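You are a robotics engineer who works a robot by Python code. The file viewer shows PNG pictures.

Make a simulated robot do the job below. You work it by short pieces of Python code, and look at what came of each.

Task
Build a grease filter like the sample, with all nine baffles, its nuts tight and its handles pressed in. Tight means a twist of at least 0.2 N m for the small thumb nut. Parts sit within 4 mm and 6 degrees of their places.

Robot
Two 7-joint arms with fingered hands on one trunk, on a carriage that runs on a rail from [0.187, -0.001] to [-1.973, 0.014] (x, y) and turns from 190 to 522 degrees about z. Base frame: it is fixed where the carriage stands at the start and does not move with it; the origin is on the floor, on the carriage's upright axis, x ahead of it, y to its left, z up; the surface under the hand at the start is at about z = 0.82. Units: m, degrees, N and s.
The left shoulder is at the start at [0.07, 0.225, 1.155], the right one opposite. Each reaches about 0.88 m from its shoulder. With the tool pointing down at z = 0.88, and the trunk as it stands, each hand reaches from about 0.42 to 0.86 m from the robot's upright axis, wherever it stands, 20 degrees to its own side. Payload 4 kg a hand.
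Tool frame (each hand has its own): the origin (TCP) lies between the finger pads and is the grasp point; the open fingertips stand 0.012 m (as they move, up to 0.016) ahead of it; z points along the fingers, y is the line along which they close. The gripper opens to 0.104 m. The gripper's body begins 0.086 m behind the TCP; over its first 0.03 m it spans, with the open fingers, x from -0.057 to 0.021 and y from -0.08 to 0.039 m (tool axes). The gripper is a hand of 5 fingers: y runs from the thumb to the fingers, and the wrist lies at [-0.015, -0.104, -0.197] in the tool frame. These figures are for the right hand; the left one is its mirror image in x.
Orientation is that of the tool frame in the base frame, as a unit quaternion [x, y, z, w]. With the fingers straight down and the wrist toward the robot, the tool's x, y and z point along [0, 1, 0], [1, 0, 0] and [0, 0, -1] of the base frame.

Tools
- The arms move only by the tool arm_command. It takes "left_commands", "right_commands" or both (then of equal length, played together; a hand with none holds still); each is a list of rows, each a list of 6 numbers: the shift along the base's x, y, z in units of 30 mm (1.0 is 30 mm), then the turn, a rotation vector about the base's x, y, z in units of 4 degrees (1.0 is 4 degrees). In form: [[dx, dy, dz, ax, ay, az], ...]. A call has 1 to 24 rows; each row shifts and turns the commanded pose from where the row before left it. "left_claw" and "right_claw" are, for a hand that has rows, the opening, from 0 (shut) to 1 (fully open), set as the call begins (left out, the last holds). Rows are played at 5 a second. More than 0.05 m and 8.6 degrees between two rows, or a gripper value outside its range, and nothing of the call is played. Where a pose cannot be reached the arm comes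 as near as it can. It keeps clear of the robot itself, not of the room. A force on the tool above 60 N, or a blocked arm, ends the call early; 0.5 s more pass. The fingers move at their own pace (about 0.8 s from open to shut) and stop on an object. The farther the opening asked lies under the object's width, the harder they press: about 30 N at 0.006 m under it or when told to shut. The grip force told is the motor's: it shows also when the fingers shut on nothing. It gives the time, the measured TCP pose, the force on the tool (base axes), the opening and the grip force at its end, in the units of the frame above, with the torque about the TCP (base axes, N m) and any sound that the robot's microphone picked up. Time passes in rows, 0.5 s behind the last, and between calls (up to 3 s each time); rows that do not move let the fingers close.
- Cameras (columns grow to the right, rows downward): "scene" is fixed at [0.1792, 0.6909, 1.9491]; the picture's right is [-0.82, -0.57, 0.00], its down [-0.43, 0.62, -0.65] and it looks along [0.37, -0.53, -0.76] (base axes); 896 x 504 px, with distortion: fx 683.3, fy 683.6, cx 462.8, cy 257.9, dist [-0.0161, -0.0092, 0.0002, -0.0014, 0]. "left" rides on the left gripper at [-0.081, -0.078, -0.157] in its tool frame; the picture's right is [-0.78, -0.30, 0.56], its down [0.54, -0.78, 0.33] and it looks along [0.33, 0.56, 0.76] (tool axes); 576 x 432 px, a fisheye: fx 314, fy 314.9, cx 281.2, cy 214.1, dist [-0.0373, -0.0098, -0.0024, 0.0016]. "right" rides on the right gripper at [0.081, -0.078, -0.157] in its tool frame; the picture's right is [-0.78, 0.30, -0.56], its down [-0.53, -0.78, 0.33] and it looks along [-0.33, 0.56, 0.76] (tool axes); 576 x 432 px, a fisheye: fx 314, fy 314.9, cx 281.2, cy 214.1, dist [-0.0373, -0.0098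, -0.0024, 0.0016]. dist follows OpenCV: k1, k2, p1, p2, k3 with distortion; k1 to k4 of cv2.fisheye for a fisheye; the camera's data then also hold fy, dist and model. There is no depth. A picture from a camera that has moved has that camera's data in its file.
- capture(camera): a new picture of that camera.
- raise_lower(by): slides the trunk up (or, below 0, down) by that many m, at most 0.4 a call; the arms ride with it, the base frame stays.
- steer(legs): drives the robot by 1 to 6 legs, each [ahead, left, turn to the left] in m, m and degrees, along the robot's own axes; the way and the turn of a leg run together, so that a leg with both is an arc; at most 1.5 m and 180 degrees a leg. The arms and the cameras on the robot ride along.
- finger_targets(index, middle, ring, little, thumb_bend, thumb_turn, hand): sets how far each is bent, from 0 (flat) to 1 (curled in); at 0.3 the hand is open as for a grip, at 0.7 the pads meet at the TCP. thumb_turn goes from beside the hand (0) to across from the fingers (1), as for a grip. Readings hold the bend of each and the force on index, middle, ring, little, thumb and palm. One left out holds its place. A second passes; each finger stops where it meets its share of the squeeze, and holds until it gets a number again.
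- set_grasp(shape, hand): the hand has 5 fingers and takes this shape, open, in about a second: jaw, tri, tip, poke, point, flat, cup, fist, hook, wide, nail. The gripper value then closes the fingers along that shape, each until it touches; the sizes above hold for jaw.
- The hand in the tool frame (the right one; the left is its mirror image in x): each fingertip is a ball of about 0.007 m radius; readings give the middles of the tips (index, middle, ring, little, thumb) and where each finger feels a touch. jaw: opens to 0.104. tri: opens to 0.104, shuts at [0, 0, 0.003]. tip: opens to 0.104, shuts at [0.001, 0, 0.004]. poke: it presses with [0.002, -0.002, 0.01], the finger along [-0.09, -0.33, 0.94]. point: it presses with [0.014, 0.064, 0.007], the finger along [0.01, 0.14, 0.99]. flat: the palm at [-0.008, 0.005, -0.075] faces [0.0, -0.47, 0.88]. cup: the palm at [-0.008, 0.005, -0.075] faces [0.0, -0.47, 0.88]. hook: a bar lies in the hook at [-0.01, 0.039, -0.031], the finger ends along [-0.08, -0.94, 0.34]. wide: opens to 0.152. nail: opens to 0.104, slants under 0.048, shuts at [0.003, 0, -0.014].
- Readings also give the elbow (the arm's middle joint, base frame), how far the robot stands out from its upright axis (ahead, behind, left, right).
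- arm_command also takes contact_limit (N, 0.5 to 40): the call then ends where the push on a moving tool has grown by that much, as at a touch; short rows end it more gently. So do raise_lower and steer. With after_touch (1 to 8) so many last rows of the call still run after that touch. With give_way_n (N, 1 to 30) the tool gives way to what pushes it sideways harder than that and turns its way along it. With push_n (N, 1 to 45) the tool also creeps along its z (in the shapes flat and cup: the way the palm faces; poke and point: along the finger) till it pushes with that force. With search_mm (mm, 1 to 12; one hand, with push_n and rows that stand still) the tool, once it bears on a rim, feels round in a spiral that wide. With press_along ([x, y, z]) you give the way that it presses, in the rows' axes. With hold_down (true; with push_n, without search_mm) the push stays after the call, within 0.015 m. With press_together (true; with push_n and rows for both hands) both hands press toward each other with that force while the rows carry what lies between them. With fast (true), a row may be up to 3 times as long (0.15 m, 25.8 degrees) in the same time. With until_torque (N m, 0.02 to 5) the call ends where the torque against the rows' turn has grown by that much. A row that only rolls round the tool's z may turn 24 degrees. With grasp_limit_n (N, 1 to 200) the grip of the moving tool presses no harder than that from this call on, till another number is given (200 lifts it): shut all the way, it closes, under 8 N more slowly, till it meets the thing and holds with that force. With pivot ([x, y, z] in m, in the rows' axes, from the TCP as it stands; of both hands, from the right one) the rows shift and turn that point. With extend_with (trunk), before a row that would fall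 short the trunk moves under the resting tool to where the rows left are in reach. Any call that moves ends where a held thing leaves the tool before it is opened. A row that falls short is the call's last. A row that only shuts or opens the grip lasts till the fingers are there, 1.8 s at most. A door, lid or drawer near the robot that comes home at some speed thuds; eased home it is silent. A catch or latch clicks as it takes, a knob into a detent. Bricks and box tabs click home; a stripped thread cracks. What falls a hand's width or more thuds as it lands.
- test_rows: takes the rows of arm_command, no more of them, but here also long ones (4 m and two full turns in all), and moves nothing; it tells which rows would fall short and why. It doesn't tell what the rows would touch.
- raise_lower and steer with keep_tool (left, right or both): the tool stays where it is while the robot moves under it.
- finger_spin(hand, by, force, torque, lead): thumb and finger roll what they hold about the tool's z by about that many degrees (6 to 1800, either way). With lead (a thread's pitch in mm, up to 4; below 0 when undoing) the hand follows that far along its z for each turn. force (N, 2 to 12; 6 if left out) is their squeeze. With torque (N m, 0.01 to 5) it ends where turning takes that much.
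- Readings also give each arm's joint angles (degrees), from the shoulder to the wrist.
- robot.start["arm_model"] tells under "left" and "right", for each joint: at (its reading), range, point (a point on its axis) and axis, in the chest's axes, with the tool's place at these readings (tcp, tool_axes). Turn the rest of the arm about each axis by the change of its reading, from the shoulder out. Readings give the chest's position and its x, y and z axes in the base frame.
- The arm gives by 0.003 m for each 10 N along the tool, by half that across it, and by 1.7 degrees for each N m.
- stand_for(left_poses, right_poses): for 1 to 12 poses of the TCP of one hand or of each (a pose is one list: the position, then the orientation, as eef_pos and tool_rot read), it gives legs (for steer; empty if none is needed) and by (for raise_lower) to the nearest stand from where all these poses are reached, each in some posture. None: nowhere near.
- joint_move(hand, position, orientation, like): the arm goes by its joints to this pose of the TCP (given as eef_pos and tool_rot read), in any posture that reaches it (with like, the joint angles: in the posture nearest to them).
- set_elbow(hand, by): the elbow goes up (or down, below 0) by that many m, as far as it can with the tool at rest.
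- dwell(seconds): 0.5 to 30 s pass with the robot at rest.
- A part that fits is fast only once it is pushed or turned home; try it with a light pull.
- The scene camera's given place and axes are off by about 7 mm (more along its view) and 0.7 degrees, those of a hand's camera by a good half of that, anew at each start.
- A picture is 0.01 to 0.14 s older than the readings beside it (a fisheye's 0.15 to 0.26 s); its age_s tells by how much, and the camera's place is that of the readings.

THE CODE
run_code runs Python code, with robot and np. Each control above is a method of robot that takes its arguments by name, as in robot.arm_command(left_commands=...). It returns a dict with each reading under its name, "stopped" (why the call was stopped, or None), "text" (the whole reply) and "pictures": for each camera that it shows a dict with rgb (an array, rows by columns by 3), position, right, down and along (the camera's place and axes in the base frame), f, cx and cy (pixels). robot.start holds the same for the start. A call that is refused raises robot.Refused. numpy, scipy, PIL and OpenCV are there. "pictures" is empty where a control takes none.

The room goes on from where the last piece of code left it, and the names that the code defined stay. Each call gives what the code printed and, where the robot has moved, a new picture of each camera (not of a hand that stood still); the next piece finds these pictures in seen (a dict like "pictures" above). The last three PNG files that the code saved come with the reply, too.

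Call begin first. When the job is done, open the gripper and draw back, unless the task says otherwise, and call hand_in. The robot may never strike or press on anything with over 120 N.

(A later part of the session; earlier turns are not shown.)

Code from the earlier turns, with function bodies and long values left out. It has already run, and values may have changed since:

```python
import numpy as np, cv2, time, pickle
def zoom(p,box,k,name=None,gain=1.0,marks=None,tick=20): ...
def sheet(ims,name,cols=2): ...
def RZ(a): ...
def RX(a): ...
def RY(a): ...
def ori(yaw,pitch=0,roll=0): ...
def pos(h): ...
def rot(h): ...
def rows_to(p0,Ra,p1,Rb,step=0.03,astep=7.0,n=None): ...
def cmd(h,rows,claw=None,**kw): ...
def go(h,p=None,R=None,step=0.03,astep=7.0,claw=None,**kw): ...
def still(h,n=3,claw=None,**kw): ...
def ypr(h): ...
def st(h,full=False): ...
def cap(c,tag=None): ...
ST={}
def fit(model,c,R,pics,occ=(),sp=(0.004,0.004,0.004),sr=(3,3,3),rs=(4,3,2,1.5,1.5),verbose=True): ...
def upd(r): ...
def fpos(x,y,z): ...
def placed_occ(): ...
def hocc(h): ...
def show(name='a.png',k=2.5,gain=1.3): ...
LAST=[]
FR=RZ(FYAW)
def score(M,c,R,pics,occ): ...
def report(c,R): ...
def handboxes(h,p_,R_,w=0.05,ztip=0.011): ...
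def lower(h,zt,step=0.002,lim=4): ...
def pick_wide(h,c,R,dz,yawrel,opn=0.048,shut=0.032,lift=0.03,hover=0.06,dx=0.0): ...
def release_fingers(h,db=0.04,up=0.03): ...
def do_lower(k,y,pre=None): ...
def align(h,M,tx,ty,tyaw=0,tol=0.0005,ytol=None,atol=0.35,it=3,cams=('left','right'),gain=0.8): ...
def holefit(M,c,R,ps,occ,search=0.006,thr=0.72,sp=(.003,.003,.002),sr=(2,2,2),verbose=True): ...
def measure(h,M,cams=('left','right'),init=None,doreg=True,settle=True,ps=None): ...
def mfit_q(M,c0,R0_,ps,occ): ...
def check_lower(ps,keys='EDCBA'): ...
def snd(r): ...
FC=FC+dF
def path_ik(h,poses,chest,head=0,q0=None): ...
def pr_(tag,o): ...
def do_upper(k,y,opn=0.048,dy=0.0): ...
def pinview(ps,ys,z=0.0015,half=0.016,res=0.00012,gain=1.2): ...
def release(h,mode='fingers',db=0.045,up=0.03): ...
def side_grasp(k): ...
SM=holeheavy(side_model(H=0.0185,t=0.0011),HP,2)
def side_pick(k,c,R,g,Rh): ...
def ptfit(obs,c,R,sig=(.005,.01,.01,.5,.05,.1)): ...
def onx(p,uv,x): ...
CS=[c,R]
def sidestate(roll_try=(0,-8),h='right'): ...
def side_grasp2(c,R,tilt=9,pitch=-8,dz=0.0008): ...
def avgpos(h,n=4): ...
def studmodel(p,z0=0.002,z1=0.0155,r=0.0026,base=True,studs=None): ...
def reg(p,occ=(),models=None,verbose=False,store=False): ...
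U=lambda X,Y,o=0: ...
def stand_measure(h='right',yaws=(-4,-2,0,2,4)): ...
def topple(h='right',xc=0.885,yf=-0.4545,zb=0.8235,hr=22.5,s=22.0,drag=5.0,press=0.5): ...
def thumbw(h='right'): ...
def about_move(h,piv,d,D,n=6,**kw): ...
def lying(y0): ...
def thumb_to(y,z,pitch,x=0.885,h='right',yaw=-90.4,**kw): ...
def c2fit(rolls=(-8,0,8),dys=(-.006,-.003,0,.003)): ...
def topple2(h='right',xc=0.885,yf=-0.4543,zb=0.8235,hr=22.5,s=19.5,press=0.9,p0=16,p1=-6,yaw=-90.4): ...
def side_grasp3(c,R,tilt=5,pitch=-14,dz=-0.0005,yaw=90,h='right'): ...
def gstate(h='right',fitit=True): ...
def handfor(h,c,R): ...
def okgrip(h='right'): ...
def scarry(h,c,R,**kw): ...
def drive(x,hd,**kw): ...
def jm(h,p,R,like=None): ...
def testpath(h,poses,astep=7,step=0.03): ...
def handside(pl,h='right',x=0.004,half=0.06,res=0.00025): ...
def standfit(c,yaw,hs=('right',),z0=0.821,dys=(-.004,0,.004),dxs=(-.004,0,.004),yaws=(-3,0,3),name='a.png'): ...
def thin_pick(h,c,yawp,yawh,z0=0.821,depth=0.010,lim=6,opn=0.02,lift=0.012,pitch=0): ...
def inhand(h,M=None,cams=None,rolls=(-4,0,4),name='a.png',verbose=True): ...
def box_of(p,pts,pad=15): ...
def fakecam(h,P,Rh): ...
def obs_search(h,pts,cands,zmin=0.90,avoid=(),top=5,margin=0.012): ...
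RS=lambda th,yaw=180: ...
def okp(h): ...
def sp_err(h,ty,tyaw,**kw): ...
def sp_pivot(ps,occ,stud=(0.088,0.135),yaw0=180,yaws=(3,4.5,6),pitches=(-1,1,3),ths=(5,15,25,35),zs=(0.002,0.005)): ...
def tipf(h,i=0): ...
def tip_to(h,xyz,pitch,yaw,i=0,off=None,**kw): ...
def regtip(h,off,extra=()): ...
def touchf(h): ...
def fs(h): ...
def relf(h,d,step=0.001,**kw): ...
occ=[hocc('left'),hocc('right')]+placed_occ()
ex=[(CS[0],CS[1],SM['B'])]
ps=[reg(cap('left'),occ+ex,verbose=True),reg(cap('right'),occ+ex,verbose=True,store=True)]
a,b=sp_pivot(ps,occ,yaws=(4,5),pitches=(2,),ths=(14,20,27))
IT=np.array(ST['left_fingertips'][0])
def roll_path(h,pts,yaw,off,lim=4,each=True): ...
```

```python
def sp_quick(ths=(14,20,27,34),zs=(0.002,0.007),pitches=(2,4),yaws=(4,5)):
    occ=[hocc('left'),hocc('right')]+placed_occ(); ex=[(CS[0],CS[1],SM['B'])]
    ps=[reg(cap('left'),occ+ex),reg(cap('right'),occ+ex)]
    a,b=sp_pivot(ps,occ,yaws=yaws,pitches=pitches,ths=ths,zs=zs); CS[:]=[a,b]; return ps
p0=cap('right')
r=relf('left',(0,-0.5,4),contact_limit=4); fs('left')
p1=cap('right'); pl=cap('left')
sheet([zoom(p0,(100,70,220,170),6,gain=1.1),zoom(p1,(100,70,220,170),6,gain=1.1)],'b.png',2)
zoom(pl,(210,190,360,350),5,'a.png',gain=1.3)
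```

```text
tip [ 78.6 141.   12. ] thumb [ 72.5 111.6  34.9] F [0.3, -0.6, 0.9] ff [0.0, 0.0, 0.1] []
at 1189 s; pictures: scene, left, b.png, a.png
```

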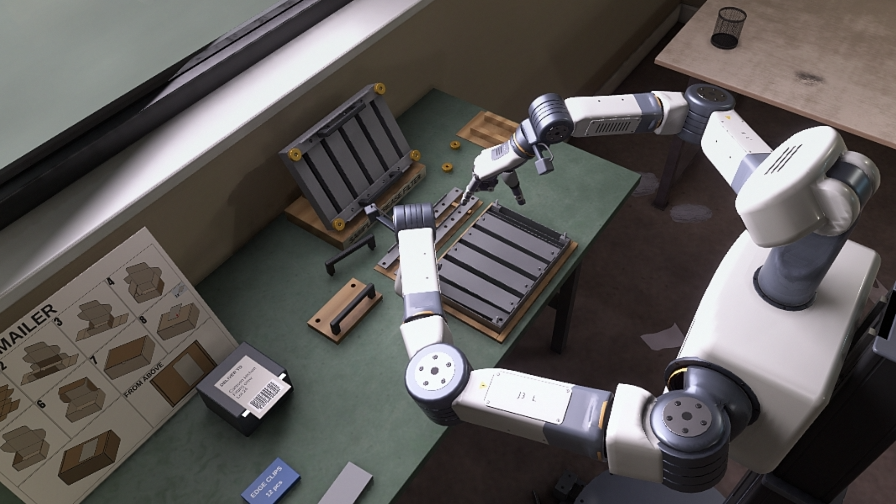

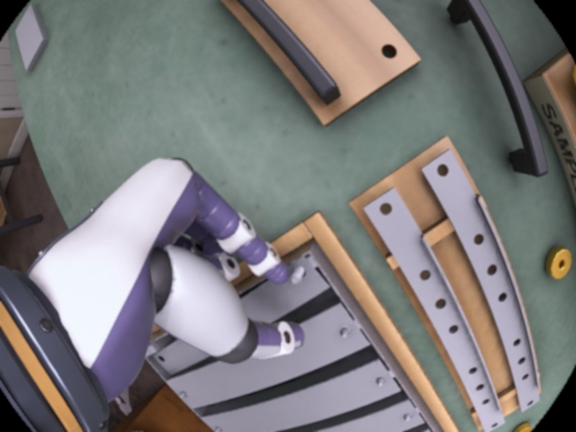

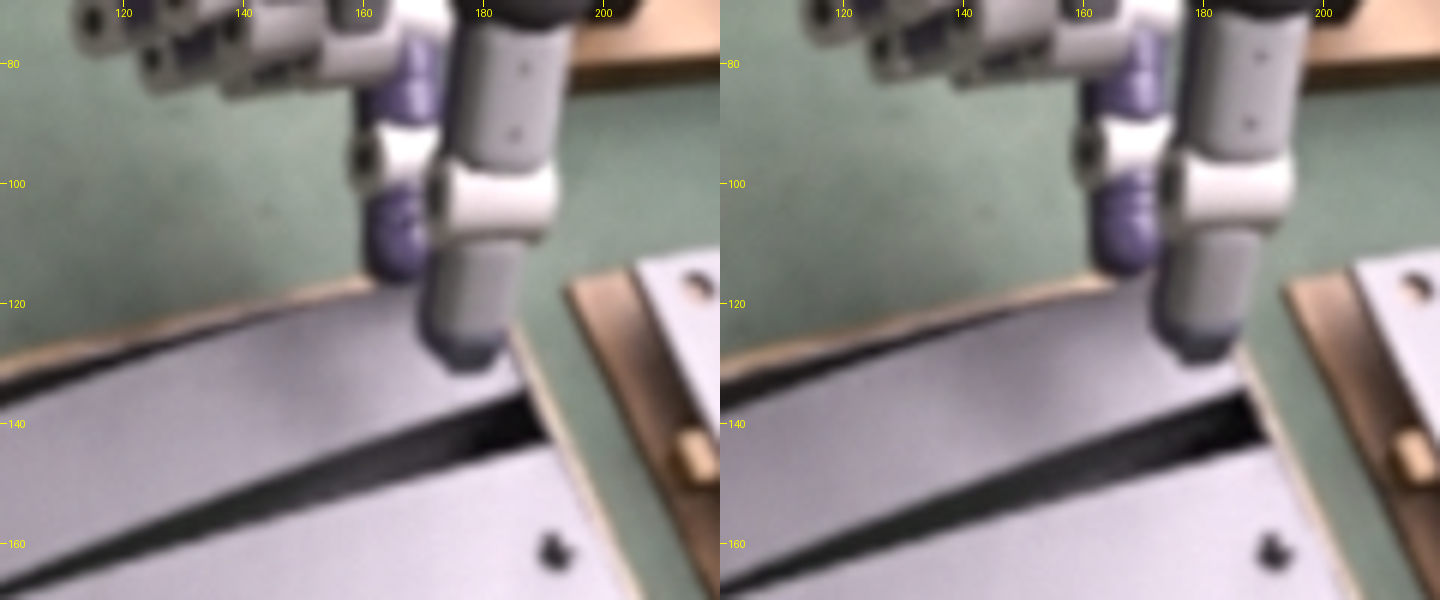

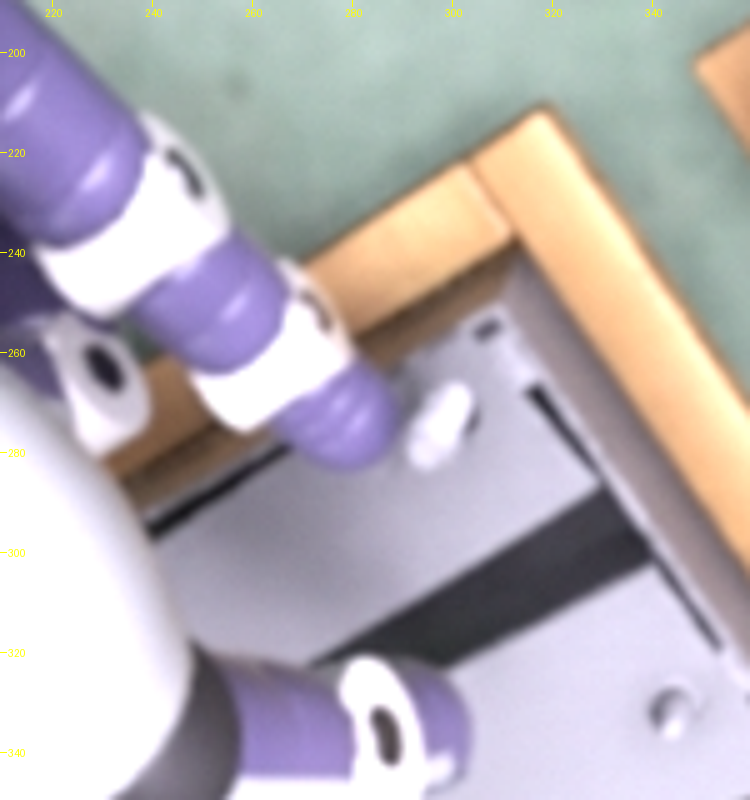

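```python
relf('left',(-2,0,10),step=0.003)
IT=np.array(ST['left_fingertips'][0])
tip_to('left',(76,124,22),-12,90,off=IT,step=0.006,astep=4)
r=tip_to('left',(76,119.5,10),-12,90,off=IT,step=0.003,contact_limit=3); fs('left')
for i in range(8):
    r=relf('left',(0,0.2,-1.3),contact_limit=4); fs('left')
    if r['stopped'] or ST['left_finger forces'][0]>2.5: break
ps=sp_quick(ths=(18,26,34),zs=(0.003,),pitches=(1,2.5)); show('a.png',k=3.5)
```

```text
tip [ 75.6 120.7   9.8] thumb [69.4 84.3 17.7] F [0.6, 0.6, 0.0] ff [0.0, 0.0, 0.1] []
  tip [ 76.8 120.3   8.9] thumb [70.7 83.9 16.8] F [0.8, -0.8, -0.3] ff [0.2, 0.0, 0.0] []
  tip [ 75.9 120.2   6.3] thumb [69.8 83.8 14.2] F [0.2, 0.7, 1.1] ff [0.8, 0.0, 0.0] [(0, [78.9, 123.7, -2.6])]
  tip [ 78.1 120.1   5.3] thumb [71.9 83.8 13.2] F [-0.4, 0.4, 2.0] ff [1.7, 0.1, 0.0] [(0, [81.2, 122.2, -3.3])]
  tip [ 76.8 118.2   3.9] thumb [70.7 84.6 10.3] F [0.2, -0.7, 0.2] ff [0.0, 0.1, 0.1] []
  tip [ 76.  119.    6.7] thumb [70.1 84.7 11.4] F [-0.7, -0.3, 0.1] ff [0.2, 0.0, 0.0] []
  tip [ 78.4 118.2   4.4] thumb [71.7 85.2  9.5] F [0.5, -0.4, 0.7] ff [1.6, 0.0, 0.1] [(0, [80.3, 119.5, -2.7])]
  tip [ 78.3 117.2   3. ] thumb [71.  85.5  8.1] F [-0.8, -0.1, 4.1] ff [4.1, 0.0, 0.0] [(0, [81.0, 117.9, -4.9])]
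0.90  in frame (mm) x -0.5 y 128.8 z -1.5 yaw,pitch,roll [-176.21    2.56  -24.23]
0.88  in frame (mm) x -0.4 y 128.3 z -0.7 yaw,pitch,roll [-176.03    2.29  -25.65]
0.88  in frame (mm) x -0.4 y 128.2 z -0.3 yaw,pitch,roll [-175.92    2.1   -25.03]
0.88  in frame (mm) x -0.2 y 127.7 z 0.7 yaw,pitch,roll [-175.68    1.74  -24.72]
   [('edge', [95.6, 141.5, 5.7]), ('bend', [97.8, 117.0, -5.4]), ('tip', [98.0, 124.6, -22.2])]
   [('edge', [-1.0, 135.1, 1.3]), ('bend', [1.1, 110.6, -9.7]), ('tip', [1.3, 118.2, -26.6])]
   [('edge', [-97.7, 128.7, -3.0]), ('bend', [-95.6, 104.2, -14.1]), ('tip', [-95.4, 111.8, -30.9])]
at 1199 s; pictures: scene, left, a.png
```

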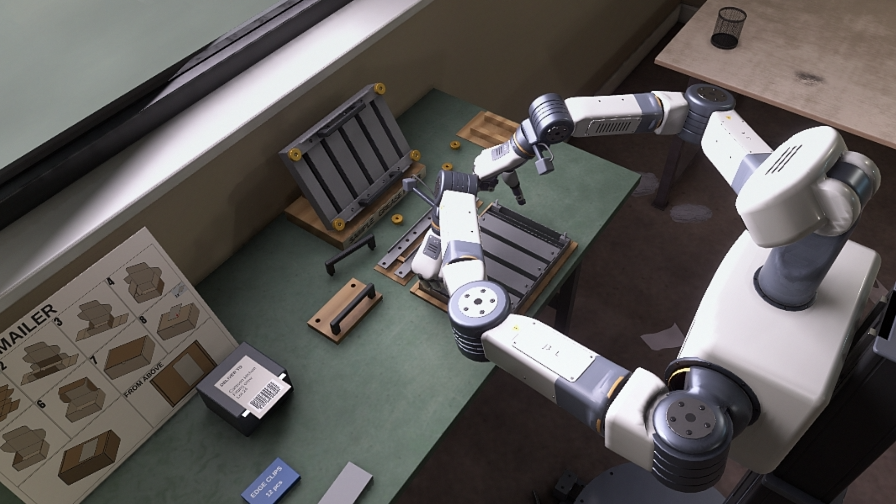

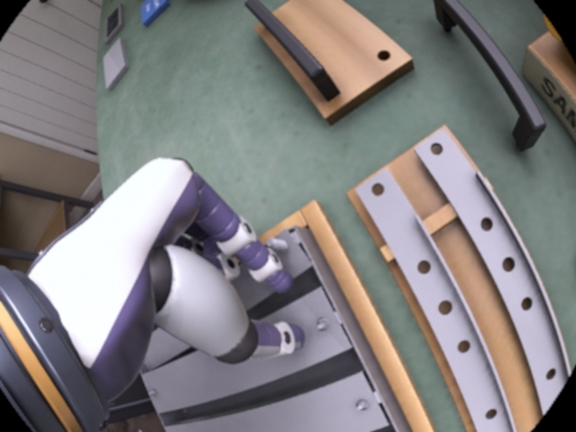

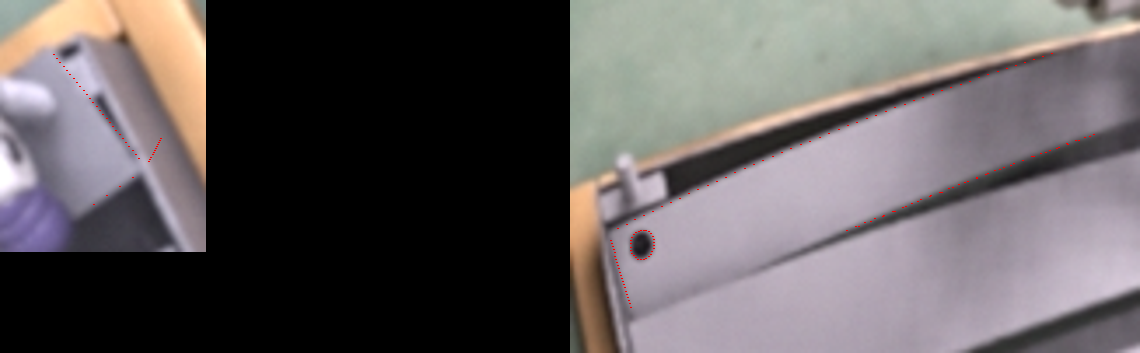

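```python
relf('left',(0,0,6),step=0.002); relf('left',(-2,0,22),step=0.006)
IT=np.array(ST['left_fingertips'][0]); print(IT)
tip_to('left',(80,158,34),-12,90,off=IT,step=0.01)
tip_to('left',(91,156,20),-12,90,off=IT,step=0.006)
r=tip_to('left',(91,152,2.5),-12,90,off=IT,step=0.005,contact_limit=2.5); fs('left')
ps=sp_quick(ths=(20,26),zs=(0.003,),pitches=(1,2.5))
def fs(h):
    t=tipf(h); T=touchf(h); b=''
    if T and T[0][0]==0:
        d=rot(h)@(np.array(ST[h+'_touch'][0])-np.array(ST[h+'_fingertips'][0])); b='beta %.0f r %.1f'%(np.degrees(np.arctan2(d[2],abs(d[1]))),np.linalg.norm(d)*1e3)
    print('  tip',np.round(t,1),'thumb',np.round(tipf(h,4),1),'F',ST[h+'_wrist_force'],'ff',[ST[h+'_finger forces'][i] for i in(0,1,4)],T,b)
for i in range(7):
    r=relf('left',(0,-1,0),contact_limit=3); fs('left')
    if r['stopped'] or ST['left_finger forces'][0]>1.0: break
zoom(cap('left'),(210,190,360,350),5,'a.png',gain=1.3)
```

```text
[-0.0035 -0.0055  0.0003]
  tip [ 89.9 154.    3.4] thumb [ 82.7 120.9   7.5] F [0.2, -0.6, -0.2] ff [0.0, 0.1, 0.1] []
0.86  in frame (mm) x -0.4 y 128.1 z -1.4 yaw,pitch,roll [-175.71    2.63  -21.87]
0.85  in frame (mm) x -0.4 y 128.1 z -1.4 yaw,pitch,roll [-175.7     2.62  -21.62]
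0.85  in frame (mm) x -0.5 y 128.1 z -1.4 yaw,pitch,roll [-175.71    2.63  -21.42]
0.85  in frame (mm) x -0.4 y 128.0 z -1.3 yaw,pitch,roll [-175.72    2.65  -22.16]
   [('edge', [95.6, 141.8, 5.7]), ('bend', [97.9, 116.8, -4.4]), ('tip', [98.2, 123.8, -21.5])]
   [('edge', [-1.1, 134.5, 1.2]), ('bend', [1.3, 109.6, -8.8]), ('tip', [1.5, 116.5, -26.0])]
   [('edge', [-97.7, 127.3, -3.2]), ('bend', [-95.3, 102.3, -13.3]), ('tip', [-95.1, 109.3, -30.4])]
  tip [ 90.4 152.8   3.2] thumb [ 83.3 119.7   7.3] F [-0.8, -0.3, 0.0] ff [0.0, 0.0, 0.0] [] 
  tip [ 89.3 151.4   3. ] thumb [ 82.2 118.3   7.1] F [0.4, 0.8, 0.5] ff [0.0, 0.0, 0.0] [] 
  tip [ 91.  150.5   2.6] thumb [ 83.9 117.4   6.7] F [0.4, 0.0, -0.1] ff [0.1, 0.1, 0.1] [] 
  tip [ 90.1 149.    2.5] thumb [ 83.  115.9   6.6] F [0.1, 0.0, 0.5] ff [0.1, 0.1, 0.0] [] 
  tip [ 90.6 148.6   3.1] thumb [ 83.4 115.5   7.2] F [-0.1, 1.0, -0.6] ff [0.6, 0.0, 0.0] [(0, [91.5, 142.3, 1.3])] beta -16 r 6.6
  tip [ 89.6 147.7   2.2] thumb [ 82.7 113.2   7.5] F [-0.2, 0.1, 0.1] ff [1.3, 0.0, 0.1] [(0, [90.8, 142.1, 1.2])] beta -10 r 5.9
at 1209 s; pictures: scene, left, a.png
```

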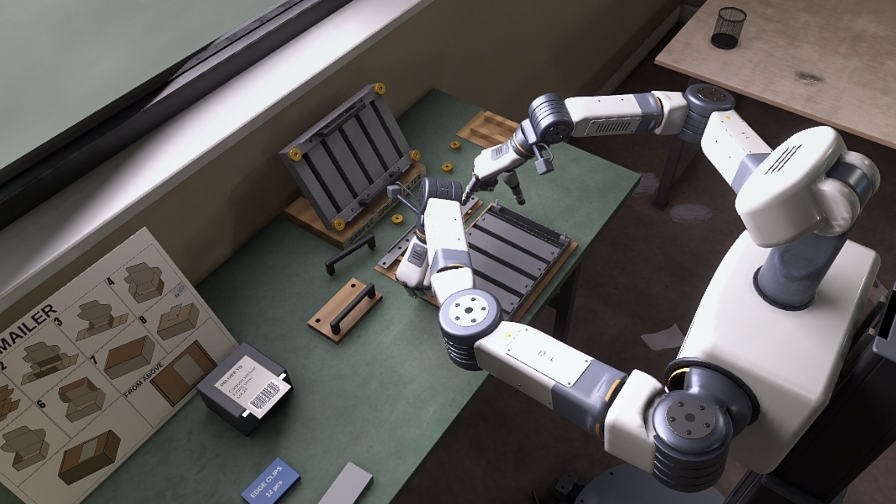

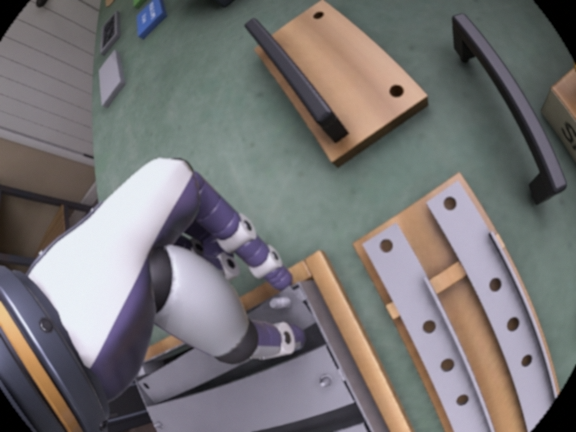

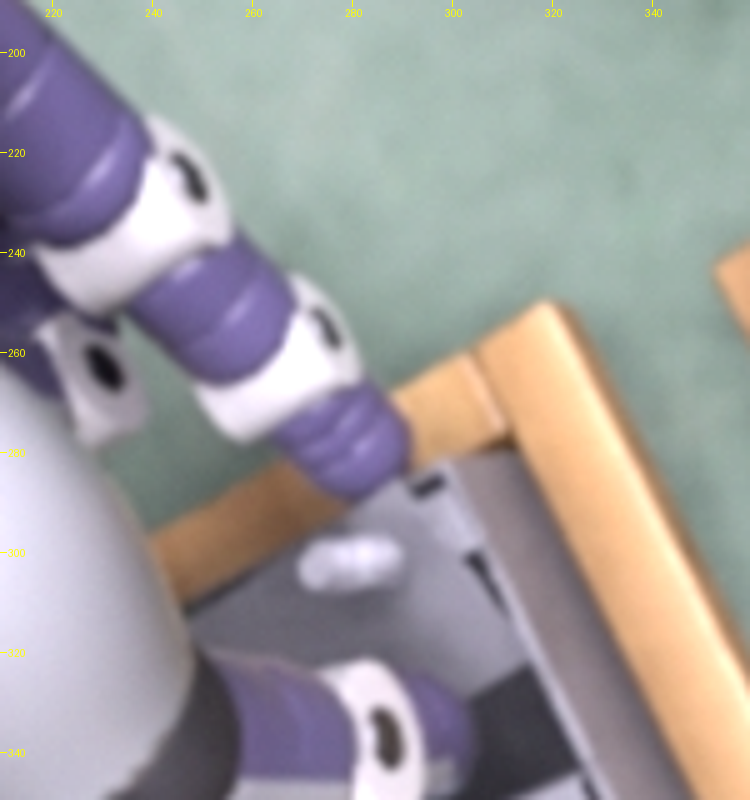

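```python
for i in range(5):
    r=relf('left',(0,-0.6,1.0),contact_limit=4); fs('left')
    if r['stopped']: break
ps=sp_quick(ths=(20,26),zs=(0.003,0.006),pitches=(2.5,3.5))
zoom(ps[0],(210,190,360,350),5,'a.png',gain=1.3)
```

```text
tip [ 92.2 148.5   3.3] thumb [ 84.1 114.6   9.2] F [-0.2, 1.2, -0.1] ff [1.3, 0.0, 0.0] [(0, [91.9, 143.4, 3.1])] beta -3 r 5.1
  tip [ 90.8 147.2   3.9] thumb [ 83.7 112.6  10.4] F [-0.6, 1.8, -0.7] ff [1.6, 0.1, 0.0] [(0, [91.4, 141.8, 3.6])] beta -4 r 5.4
  tip [ 89.9 146.9   4.5] thumb [ 82.8 112.3  11. ] F [0.5, 2.0, -0.2] ff [1.7, 0.1, 0.0] [(0, [91.0, 141.7, 4.0])] beta -6 r 5.3
  tip [ 88.3 148.5   4.7] thumb [ 81.3 112.3  10.6] F [-0.3, 1.3, 0.3] ff [1.6, 0.0, 0.0] [(0, [89.4, 142.2, 3.7])] beta -9 r 6.6
  tip [ 90.  147.4   3.9] thumb [ 84.3 110.8  11.9] F [-1.2, 0.6, -0.6] ff [1.5, 0.0, 0.0] [(0, [92.2, 142.6, 3.3])] beta -7 r 5.3
0.88  in frame (mm) x -0.5 y 128.5 z -2.2 yaw,pitch,roll [-175.61    2.28  -24.48]
0.88  in frame (mm) x -0.5 y 128.4 z -2.1 yaw,pitch,roll [-175.6     2.25  -24.45]
0.87  in frame (mm) x -0.5 y 128.5 z -2.2 yaw,pitch,roll [-175.61    2.31  -24.32]
0.84  in frame (mm) x -0.4 y 127.8 z -0.9 yaw,pitch,roll [-175.47    1.91  -27.72]
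   [('edge', [95.5, 142.2, 4.6]), ('bend', [97.9, 117.7, -6.6]), ('tip', [97.9, 125.4, -23.4])]
   [('edge', [-1.1, 134.8, 0.7]), ('bend', [1.2, 110.3, -10.5]), ('tip', [1.3, 118.0, -27.3])]
   [('edge', [-97.8, 127.4, -3.2]), ('bend', [-95.4, 102.9, -14.3]), ('tip', [-95.3, 110.6, -31.2])]
at 1214 s; pictures: scene, left, a.png
```

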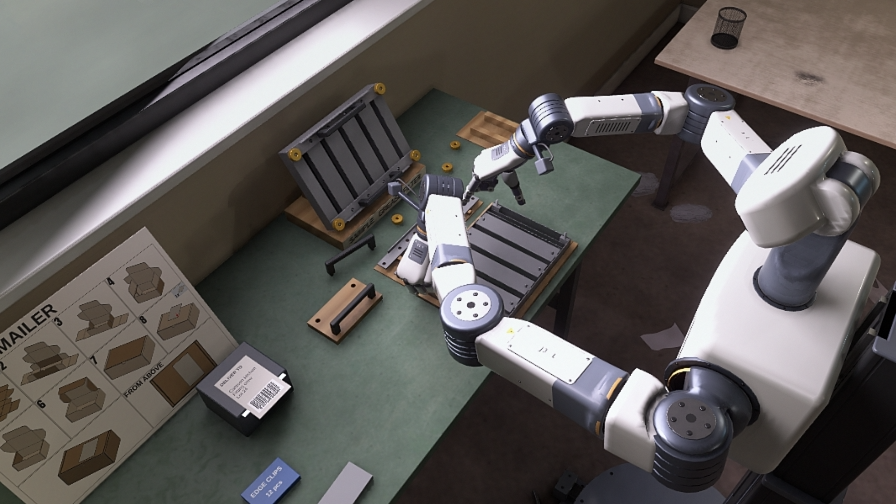

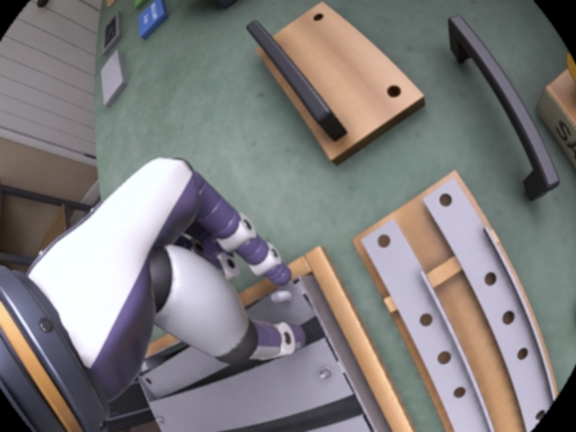

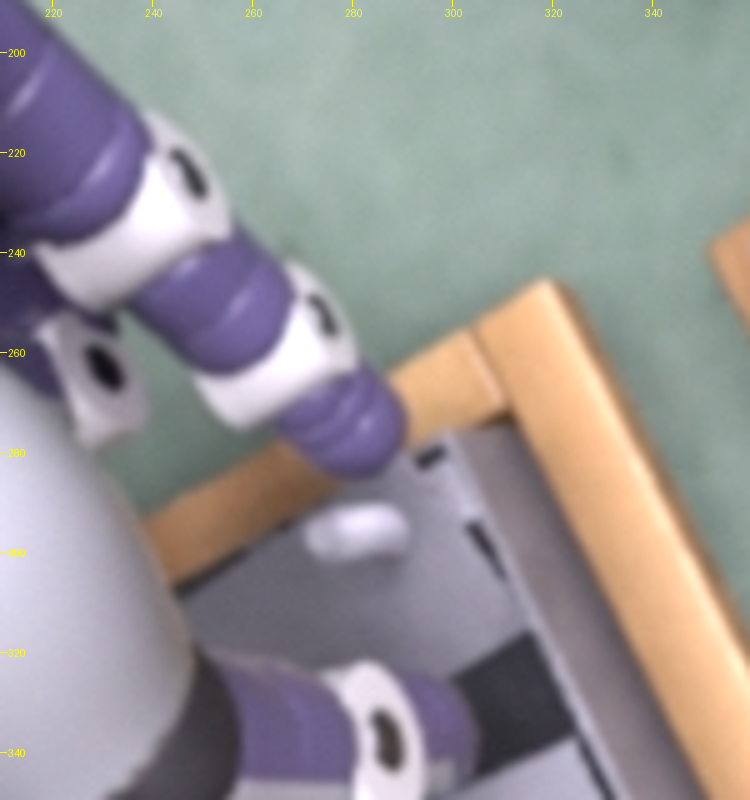

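```python
def rolltip(h,dpitch,d,n=6,sgn=1,lim=5):
    piv=rot(h)@np.array(ST[h+'_fingertips'][0])+pos(h)
    D=FR@RX(-sgn*dpitch*-1)@FR.T
    return about_move(h,piv,FR@np.array(d)*1e-3,D,n=n,contact_limit=lim)
print(np.round(ori(90,-20)@ori(90,-10).T,3))
for i in range(3):
    r=rolltip('left',-7,(0,-0.5,0.8),n=4); fs('left'); print(ypr('left'))
    if r['stopped']: break
ps=sp_quick(ths=(20,26),zs=(0.003,0.008),pitches=(2.5,4))
zoom(ps[0],(210,190,360,350),5,'a.png',gain=1.3)
```

```text
[[ 1.    -0.     0.   ]
 [-0.     0.985  0.174]
 [-0.    -0.174  0.985]]
  tip [ 88.4 148.1   6.7] thumb [ 81.1 113.4  17.5] F [-0.7, 1.2, 0.2] ff [0.8, 0.0, 0.0] [(0, [88.3, 143.5, 4.8])] beta -23 r 5.0
[ 89.6 -19.2  -0.1]
  tip [ 89.3 149.1   8.1] thumb [ 82.4 114.7  22.8] F [0.6, 1.7, 0.6] ff [1.2, 0.1, 0.0] [(0, [90.3, 144.1, 4.6])] beta -35 r 6.1
[ 89.8 -26.2   0.2]
  tip [ 90.7 145.3   8.5] thumb [ 83.5 114.3  26.8] F [0.5, 1.5, -0.4] ff [1.2, 0.0, 0.1] [(0, [91.2, 141.7, 3.2])] beta -56 r 6.4
[ 89.4 -33.2  -0.4]
0.89  in frame (mm) x -0.8 y 130.2 z -4.4 yaw,pitch,roll [-176.44    3.06  -24.78]
0.88  in frame (mm) x -0.7 y 129.9 z -3.7 yaw,pitch,roll [-176.39    2.97  -24.95]
0.87  in frame (mm) x -0.6 y 128.5 z -1.0 yaw,pitch,roll [-176.68    3.68  -25.3 ]
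0.86  in frame (mm) x -0.5 y 129.2 z -2.3 yaw,pitch,roll [-176.11    2.5   -25.08]
   [('edge', [95.3, 142.5, 3.7]), ('bend', [97.4, 118.1, -7.6]), ('tip', [97.9, 125.9, -24.3])]
   [('edge', [-1.4, 136.5, -1.4]), ('bend', [0.8, 112.1, -12.7]), ('tip', [1.2, 119.9, -29.5])]
   [('edge', [-98.0, 130.5, -6.6]), ('bend', [-95.9, 106.1, -17.9]), ('tip', [-95.5, 113.9, -34.7])]
at 1218 s; pictures: scene, left, a.png
```

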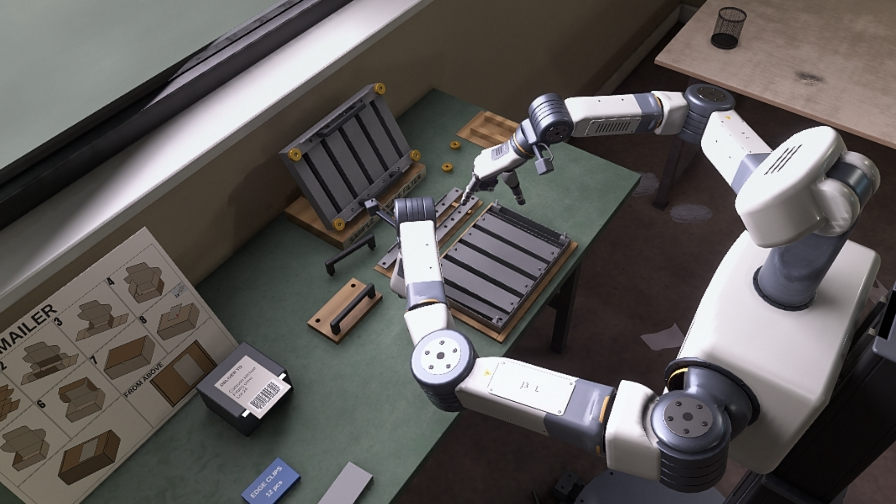

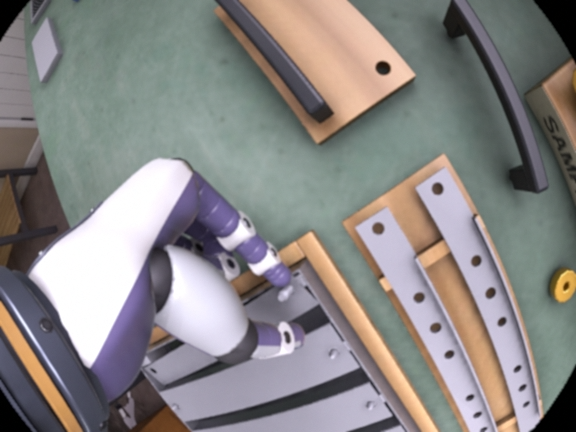

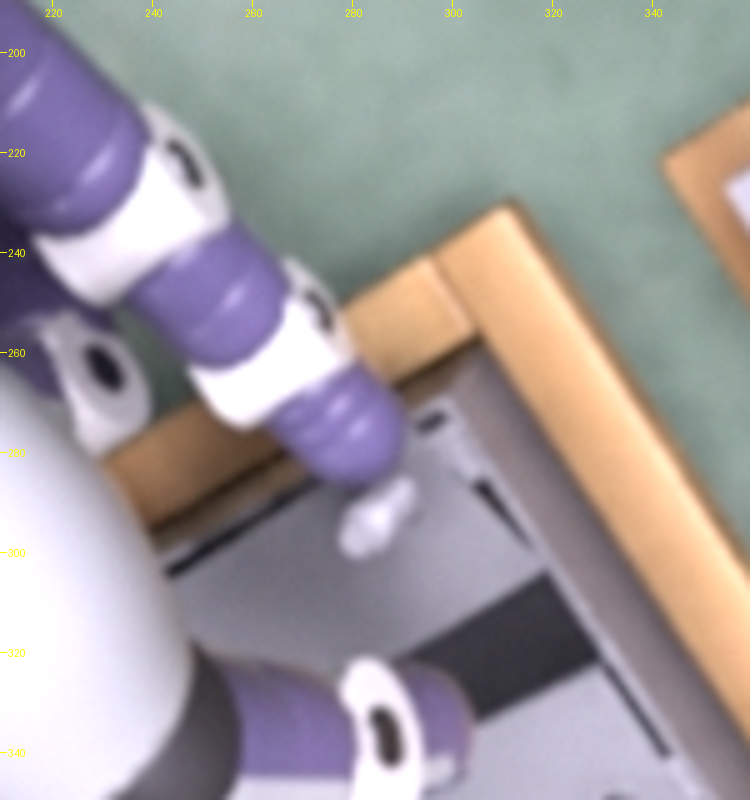

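```python
relf('left',(0,8,0),step=0.002); relf('left',(0,15,25),step=0.008)
go('left',[0.56,0.14,0.905],ori(89.6,-55),step=0.02,astep=5)
upd(robot.set_grasp(shape='nail',hand='right'))
go('right',fpos(-0.055,0.09,0.07),FR@ori(90,-3),claw=0.033/0.104,step=0.025); still('right',3); st('right',True)
occ=[hocc('left'),hocc('right')]+placed_occ(); ex=[(CS[0],CS[1],SM['B'])]
ps=[reg(cap('left'),occ+ex,verbose=True,store=True),reg(cap('right'),occ+ex,verbose=True)]
a,b=sp_pivot(ps,occ,yaws=(4,5),pitches=(1.5,2.5),ths=(12,18,25),zs=(0.003,)); CS[:]=[a,b]; show('a.png',k=3.5)
```

```text
right pos [ 0.6003 -0.0254  0.9212] ypr [89.2 -3.   0.4] F [0.2, 0.3, -0.4] T [-0.01, 0.0, 0.01] w 0.033 gf 0.0 ff [0.0, 0.0, 0.0, 0.1, 0.1, 0.0]
   j [76.1, 32.6, -76.4, 97.7, 95.2, -67.2, -28.5] elbow [0.4555, -0.394, 1.0845] chest [0.0957, 0.0003, 1.1524] 
   tips [[0.0026, 0.0233, -0.0139], [-0.0086, -0.0037, -0.0474], [-0.0248, -0.0069, -0.0544], [-0.036, -0.008, -0.0619], [0.0008, -0.0243, -0.0153]] [0.69, 0.93, 0.95, 0.96, 0.5, 1.0]
  reg left [-0.7  0.5 -0.6] n164
  reg right [-0.5 -0.5  0. ] n53
0.77  in frame (mm) x -0.3 y 129.5 z 1.3 yaw,pitch,roll [-173.9     3.07  -16.87]
0.77  in frame (mm) x -0.3 y 129.5 z 1.3 yaw,pitch,roll [-173.89    3.09  -16.85]
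0.77  in frame (mm) x -0.3 y 129.5 z 1.3 yaw,pitch,roll [-173.89    3.09  -16.81]
0.77  in frame (mm) x -0.3 y 129.5 z 1.3 yaw,pitch,roll [-173.89    3.1   -16.76]
   [('edge', [95.2, 146.5, 8.5]), ('bend', [98.3, 120.8, 0.7]), ('tip', [98.7, 126.2, -17.0])]
   [('edge', [-1.1, 136.2, 3.3]), ('bend', [2.0, 110.5, -4.5]), ('tip', [2.4, 116.0, -22.2])]
   [('edge', [-97.5, 125.9, -1.9]), ('bend', [-94.3, 100.2, -9.7]), ('tip', [-93.9, 105.7, -27.4])]
at 1227 s; pictures: scene, right, left, a.png
```

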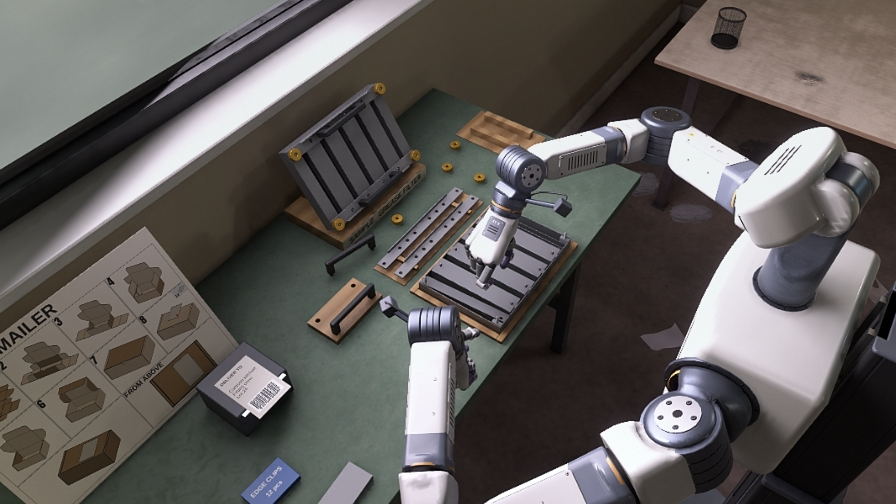

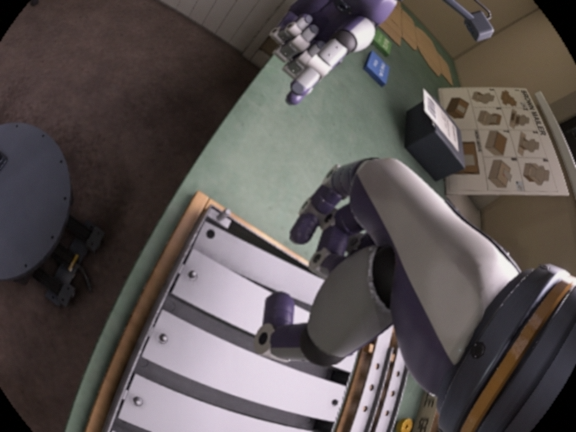

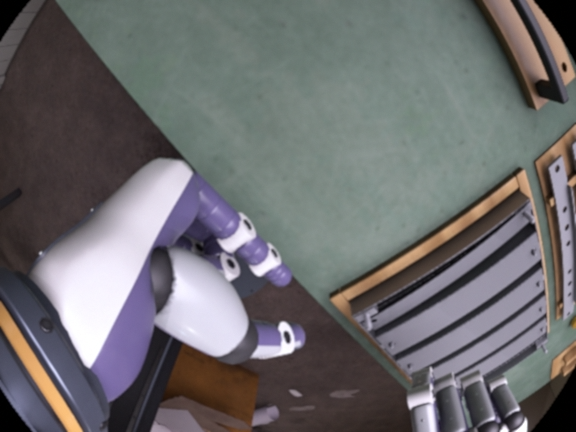

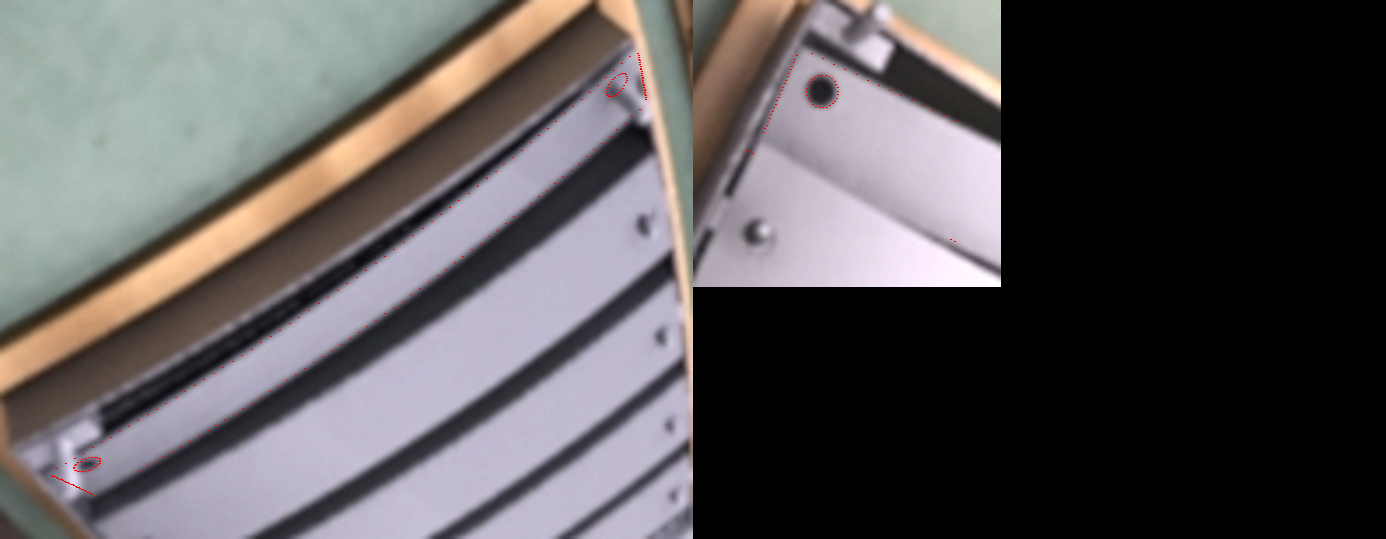

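```python
def shifted(M,d):
    d=np.array(d); E=M['E'].copy(); E[:,:3]-=d
    return dict(E=E,B=[(tuple(np.array(lo)-d),tuple(np.array(hi)-d)) for lo,hi in M['B']])
def sp_pin(ps,occ,stud=(0.088,0.135),yaw0=180,yaws=(4,5),pitches=(1.5,2.5),ths=(12,18,25),xs=(-0.088,-0.055,-0.02),sz=0.0008):
    sx=np.sign(stud[0])*np.cos(np.radians(yaw0)); d=np.array([sx*0.088,0,0]); M=shifted(SM,d); res=[]
    for ya in yaws:
      for pt in pitches:
        for th in ths:
            R=FR@RZ(yaw0+ya)@RY(pt)@RX(-th)
            try: a,b=fit(M,fpos(*stud,0.001+0.0045*np.tan(np.radians(th))),R,ps,occ=occ,sp=(.0005,.0003,sz),sr=(8,3,3),rs=(4,2,1.5),verbose=False)
            except Exception as e: continue
            res.append((score(M,a,b,ps,occ),a-b@d,b))
    res.sort(key=lambda t:-t[0])
    for s,a,b in res[:2]: print('%.2f'%s,end=''); report(a,b)
    s,a,b=res[0]; LAST[:]=[ps,SM,a,b,occ]; CS[:]=[a,b]
    for x in xs+(stud[0],):
        xm=x*np.cos(np.radians(yaw0)); print('  ',[(nm,np.round(FR.T@(a+b@np.array(k)-FC)*1e3,1).tolist()) for nm,k in(('hole',(xm,0,0)),('edge',(xm,-0.007,0)),('bend',(xm,0.02,0)))])
    return a,b
def both(store=False):
    occ=[hocc('left'),hocc('right')]+placed_occ(); ex=[(CS[0],CS[1],SM['B'])]
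    return [reg(cap('left'),occ+ex,verbose=True),reg(cap('right'),occ+ex,verbose=True)],occ
a,b=sp_pin(ps,occ)
IR=np.array(ST['right_fingertips'][0]); print(IR)
tip_to('right',(-55,136,30),-3,90,off=IR,step=0.01)
r=tip_to('right',(-55,136,12),-3,90,off=IR,step=0.004,contact_limit=2.5); still('right',1); fs('right')
ps,occ=both(); a,b=sp_pin(ps,occ)
t,q=regtip('right',IR,[(CS[0],CS[1],SM['B'])])
mk=[FC+FR@t*1e-3]
sheet([zoom(ps[0],box_of(ps[0],mk,50),7,gain=1.3,marks=mk),zoom(q,(200,170,360,330),4.5,gain=1.2,marks=mk)],'a.png',2)
```

```text
0.75  in frame (mm) x -0.0 y 127.6 z -0.7 yaw,pitch,roll [-175.21    1.78  -16.65]
0.75  in frame (mm) x -0.0 y 127.6 z -0.7 yaw,pitch,roll [-175.21    1.78  -16.65]
   [('hole', [-87.7, 120.3, -3.4]), ('edge', [-88.3, 126.9, -1.4]), ('bend', [-85.9, 101.2, -9.1])]
   [('hole', [-54.8, 123.0, -2.4]), ('edge', [-55.4, 129.7, -0.4]), ('bend', [-53.0, 103.9, -8.1])]
   [('hole', [-19.9, 125.9, -1.3]), ('edge', [-20.6, 132.6, 0.7]), ('bend', [-18.2, 106.9, -7.0])]
   [('hole', [87.6, 135.0, 2.0]), ('edge', [87.0, 141.6, 4.0]), ('bend', [89.4, 115.9, -3.7])]
[ 0.0026  0.0233 -0.0139]
  tip [-54.6 134.9  11.2] thumb [-52.6  87.5  15.1] F [-0.5, -0.3, -0.2] ff [0.1, 0.0, 0.0] [] 
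  reg left [-0.7  0.5 -0.6] cached
  reg right [-0.7  0.3 -0.1] n51
0.63  in frame (mm) x 0.0 y 127.5 z -0.6 yaw,pitch,roll [-175.16    1.81  -16.27]
0.63  in frame (mm) x 0.1 y 127.7 z -0.3 yaw,pitch,roll [-175.15    2.09  -16.83]
   [('hole', [-87.6, 120.1, -3.4]), ('edge', [-88.2, 126.8, -1.4]), ('bend', [-85.8, 101.0, -9.0])]
   [('hole', [-54.8, 122.9, -2.3]), ('edge', [-55.4, 129.6, -0.4]), ('bend', [-53.0, 103.8, -7.9])]
   [('hole', [-19.9, 125.8, -1.2]), ('edge', [-20.5, 132.5, 0.8]), ('bend', [-18.1, 106.7, -6.8])]
   [('hole', [87.7, 135.0, 2.2]), ('edge', [87.0, 141.6, 4.2]), ('bend', [89.5, 115.8, -3.4])]
  reg right [-0.7  0.3 -0.1] n51
  tip kin [-54.6 134.9  11.2] reg [-53.8 134.6  11.3]
at 1230 s; pictures: scene, right, a.png
```

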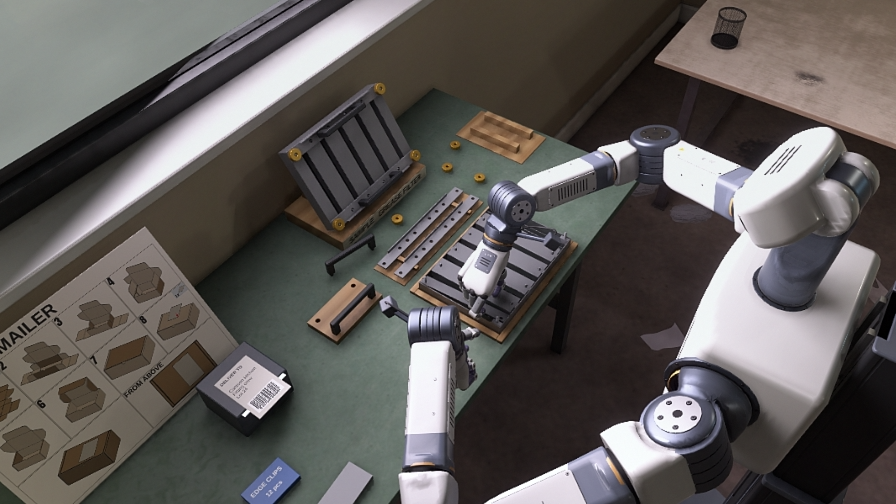

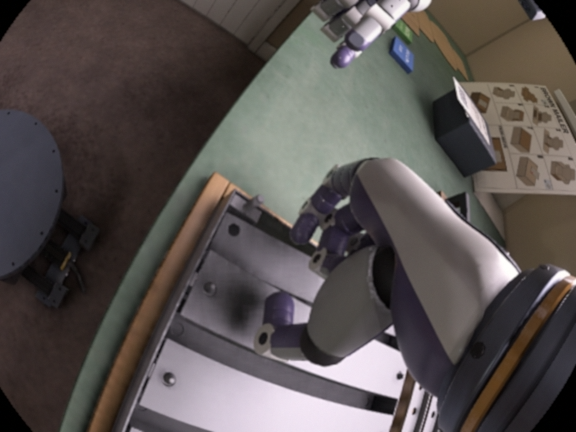

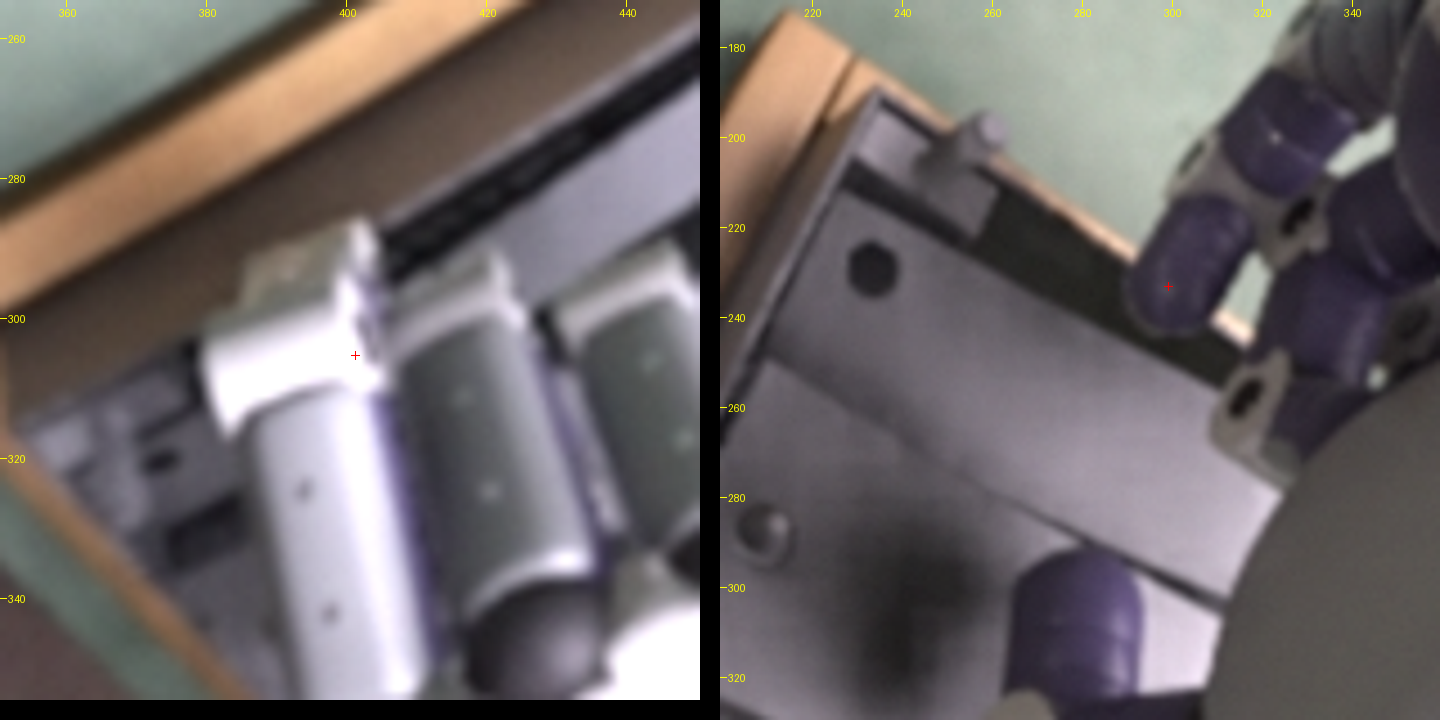

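```python
r=relf('right',(0,1.0,-3),contact_limit=2.5); fs('right')
for i in range(5):
    r=relf('right',(0,0,-1.0),contact_limit=2.5); fs('right')
    if r['stopped'] or ST['right_finger forces'][0]>0.5 or ST['right_finger forces'][4]>0.5: break
for i in range(8):
    r=relf('right',(0,-1.0,-0.15),contact_limit=3); fs('right')
    if r['stopped'] or (ST['right_finger forces'][0]>1.3 and ST['right_wrist_force'][1]>0.8): break
zoom(cap('right'),(200,170,360,330),4.5,'a.png',gain=1.4)
```

```text
tip [-55.5 136.1   8. ] thumb [-53.5  88.7  11.9] F [0.3, 0.6, -0.2] ff [0.0, 0.0, 0.0] [] 
  tip [-56.1 136.8   6. ] thumb [-54.1  89.4   9.9] F [-0.2, 0.7, -0.9] ff [0.0, 0.0, 0.1] [] 
  tip [-54.7 135.9   6.6] thumb [-52.7  88.5  10.5] F [0.2, 0.5, 0.9] ff [0.3, 0.1, 0.0] [(0, [-54.0, 141.9, 0.5])] beta -45 r 8.5
  tip [-54.7 136.    6.6] thumb [-52.8  88.5  10.5] F [0.0, 0.7, 0.9] ff [0.3, 0.1, 0.0] [] 
  tip [-54.3 135.4   6.2] thumb [-52.4  87.9  10.1] F [0.4, -0.1, 2.1] ff [1.4, 0.0, 0.7] [(0, [-53.8, 141.5, 0.7]), (4, [-49.4, 92.5, 1.8])] beta -42 r 8.3
  tip [-53.8 135.1   5. ] thumb [-53.2  87.5   9.1] F [0.0, 0.5, 2.7] ff [2.1, 0.0, 0.5] [(0, [-50.8, 136.9, -1.4]), (4, [-49.7, 91.9, -0.0])] beta -75 r 7.2
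  tip [-54.3 135.    4.6] thumb [-53.9  87.4   8.7] F [-0.9, -0.1, 3.5] ff [3.1, 0.0, 2.1] [(0, [-52.2, 137.4, -0.1]), (4, [-52.4, 87.9, 0.0])] beta -64 r 5.7
  tip [-54.4 134.9   4.4] thumb [-54.   87.3   8.5] F [0.1, 1.8, 3.7] ff [4.1, 0.0, 1.0] [(0, [-52.5, 135.1, -0.8]), (4, [-53.6, 87.1, -0.6])] beta -88 r 5.6
at 1235 s; pictures: scene, right, a.png
```

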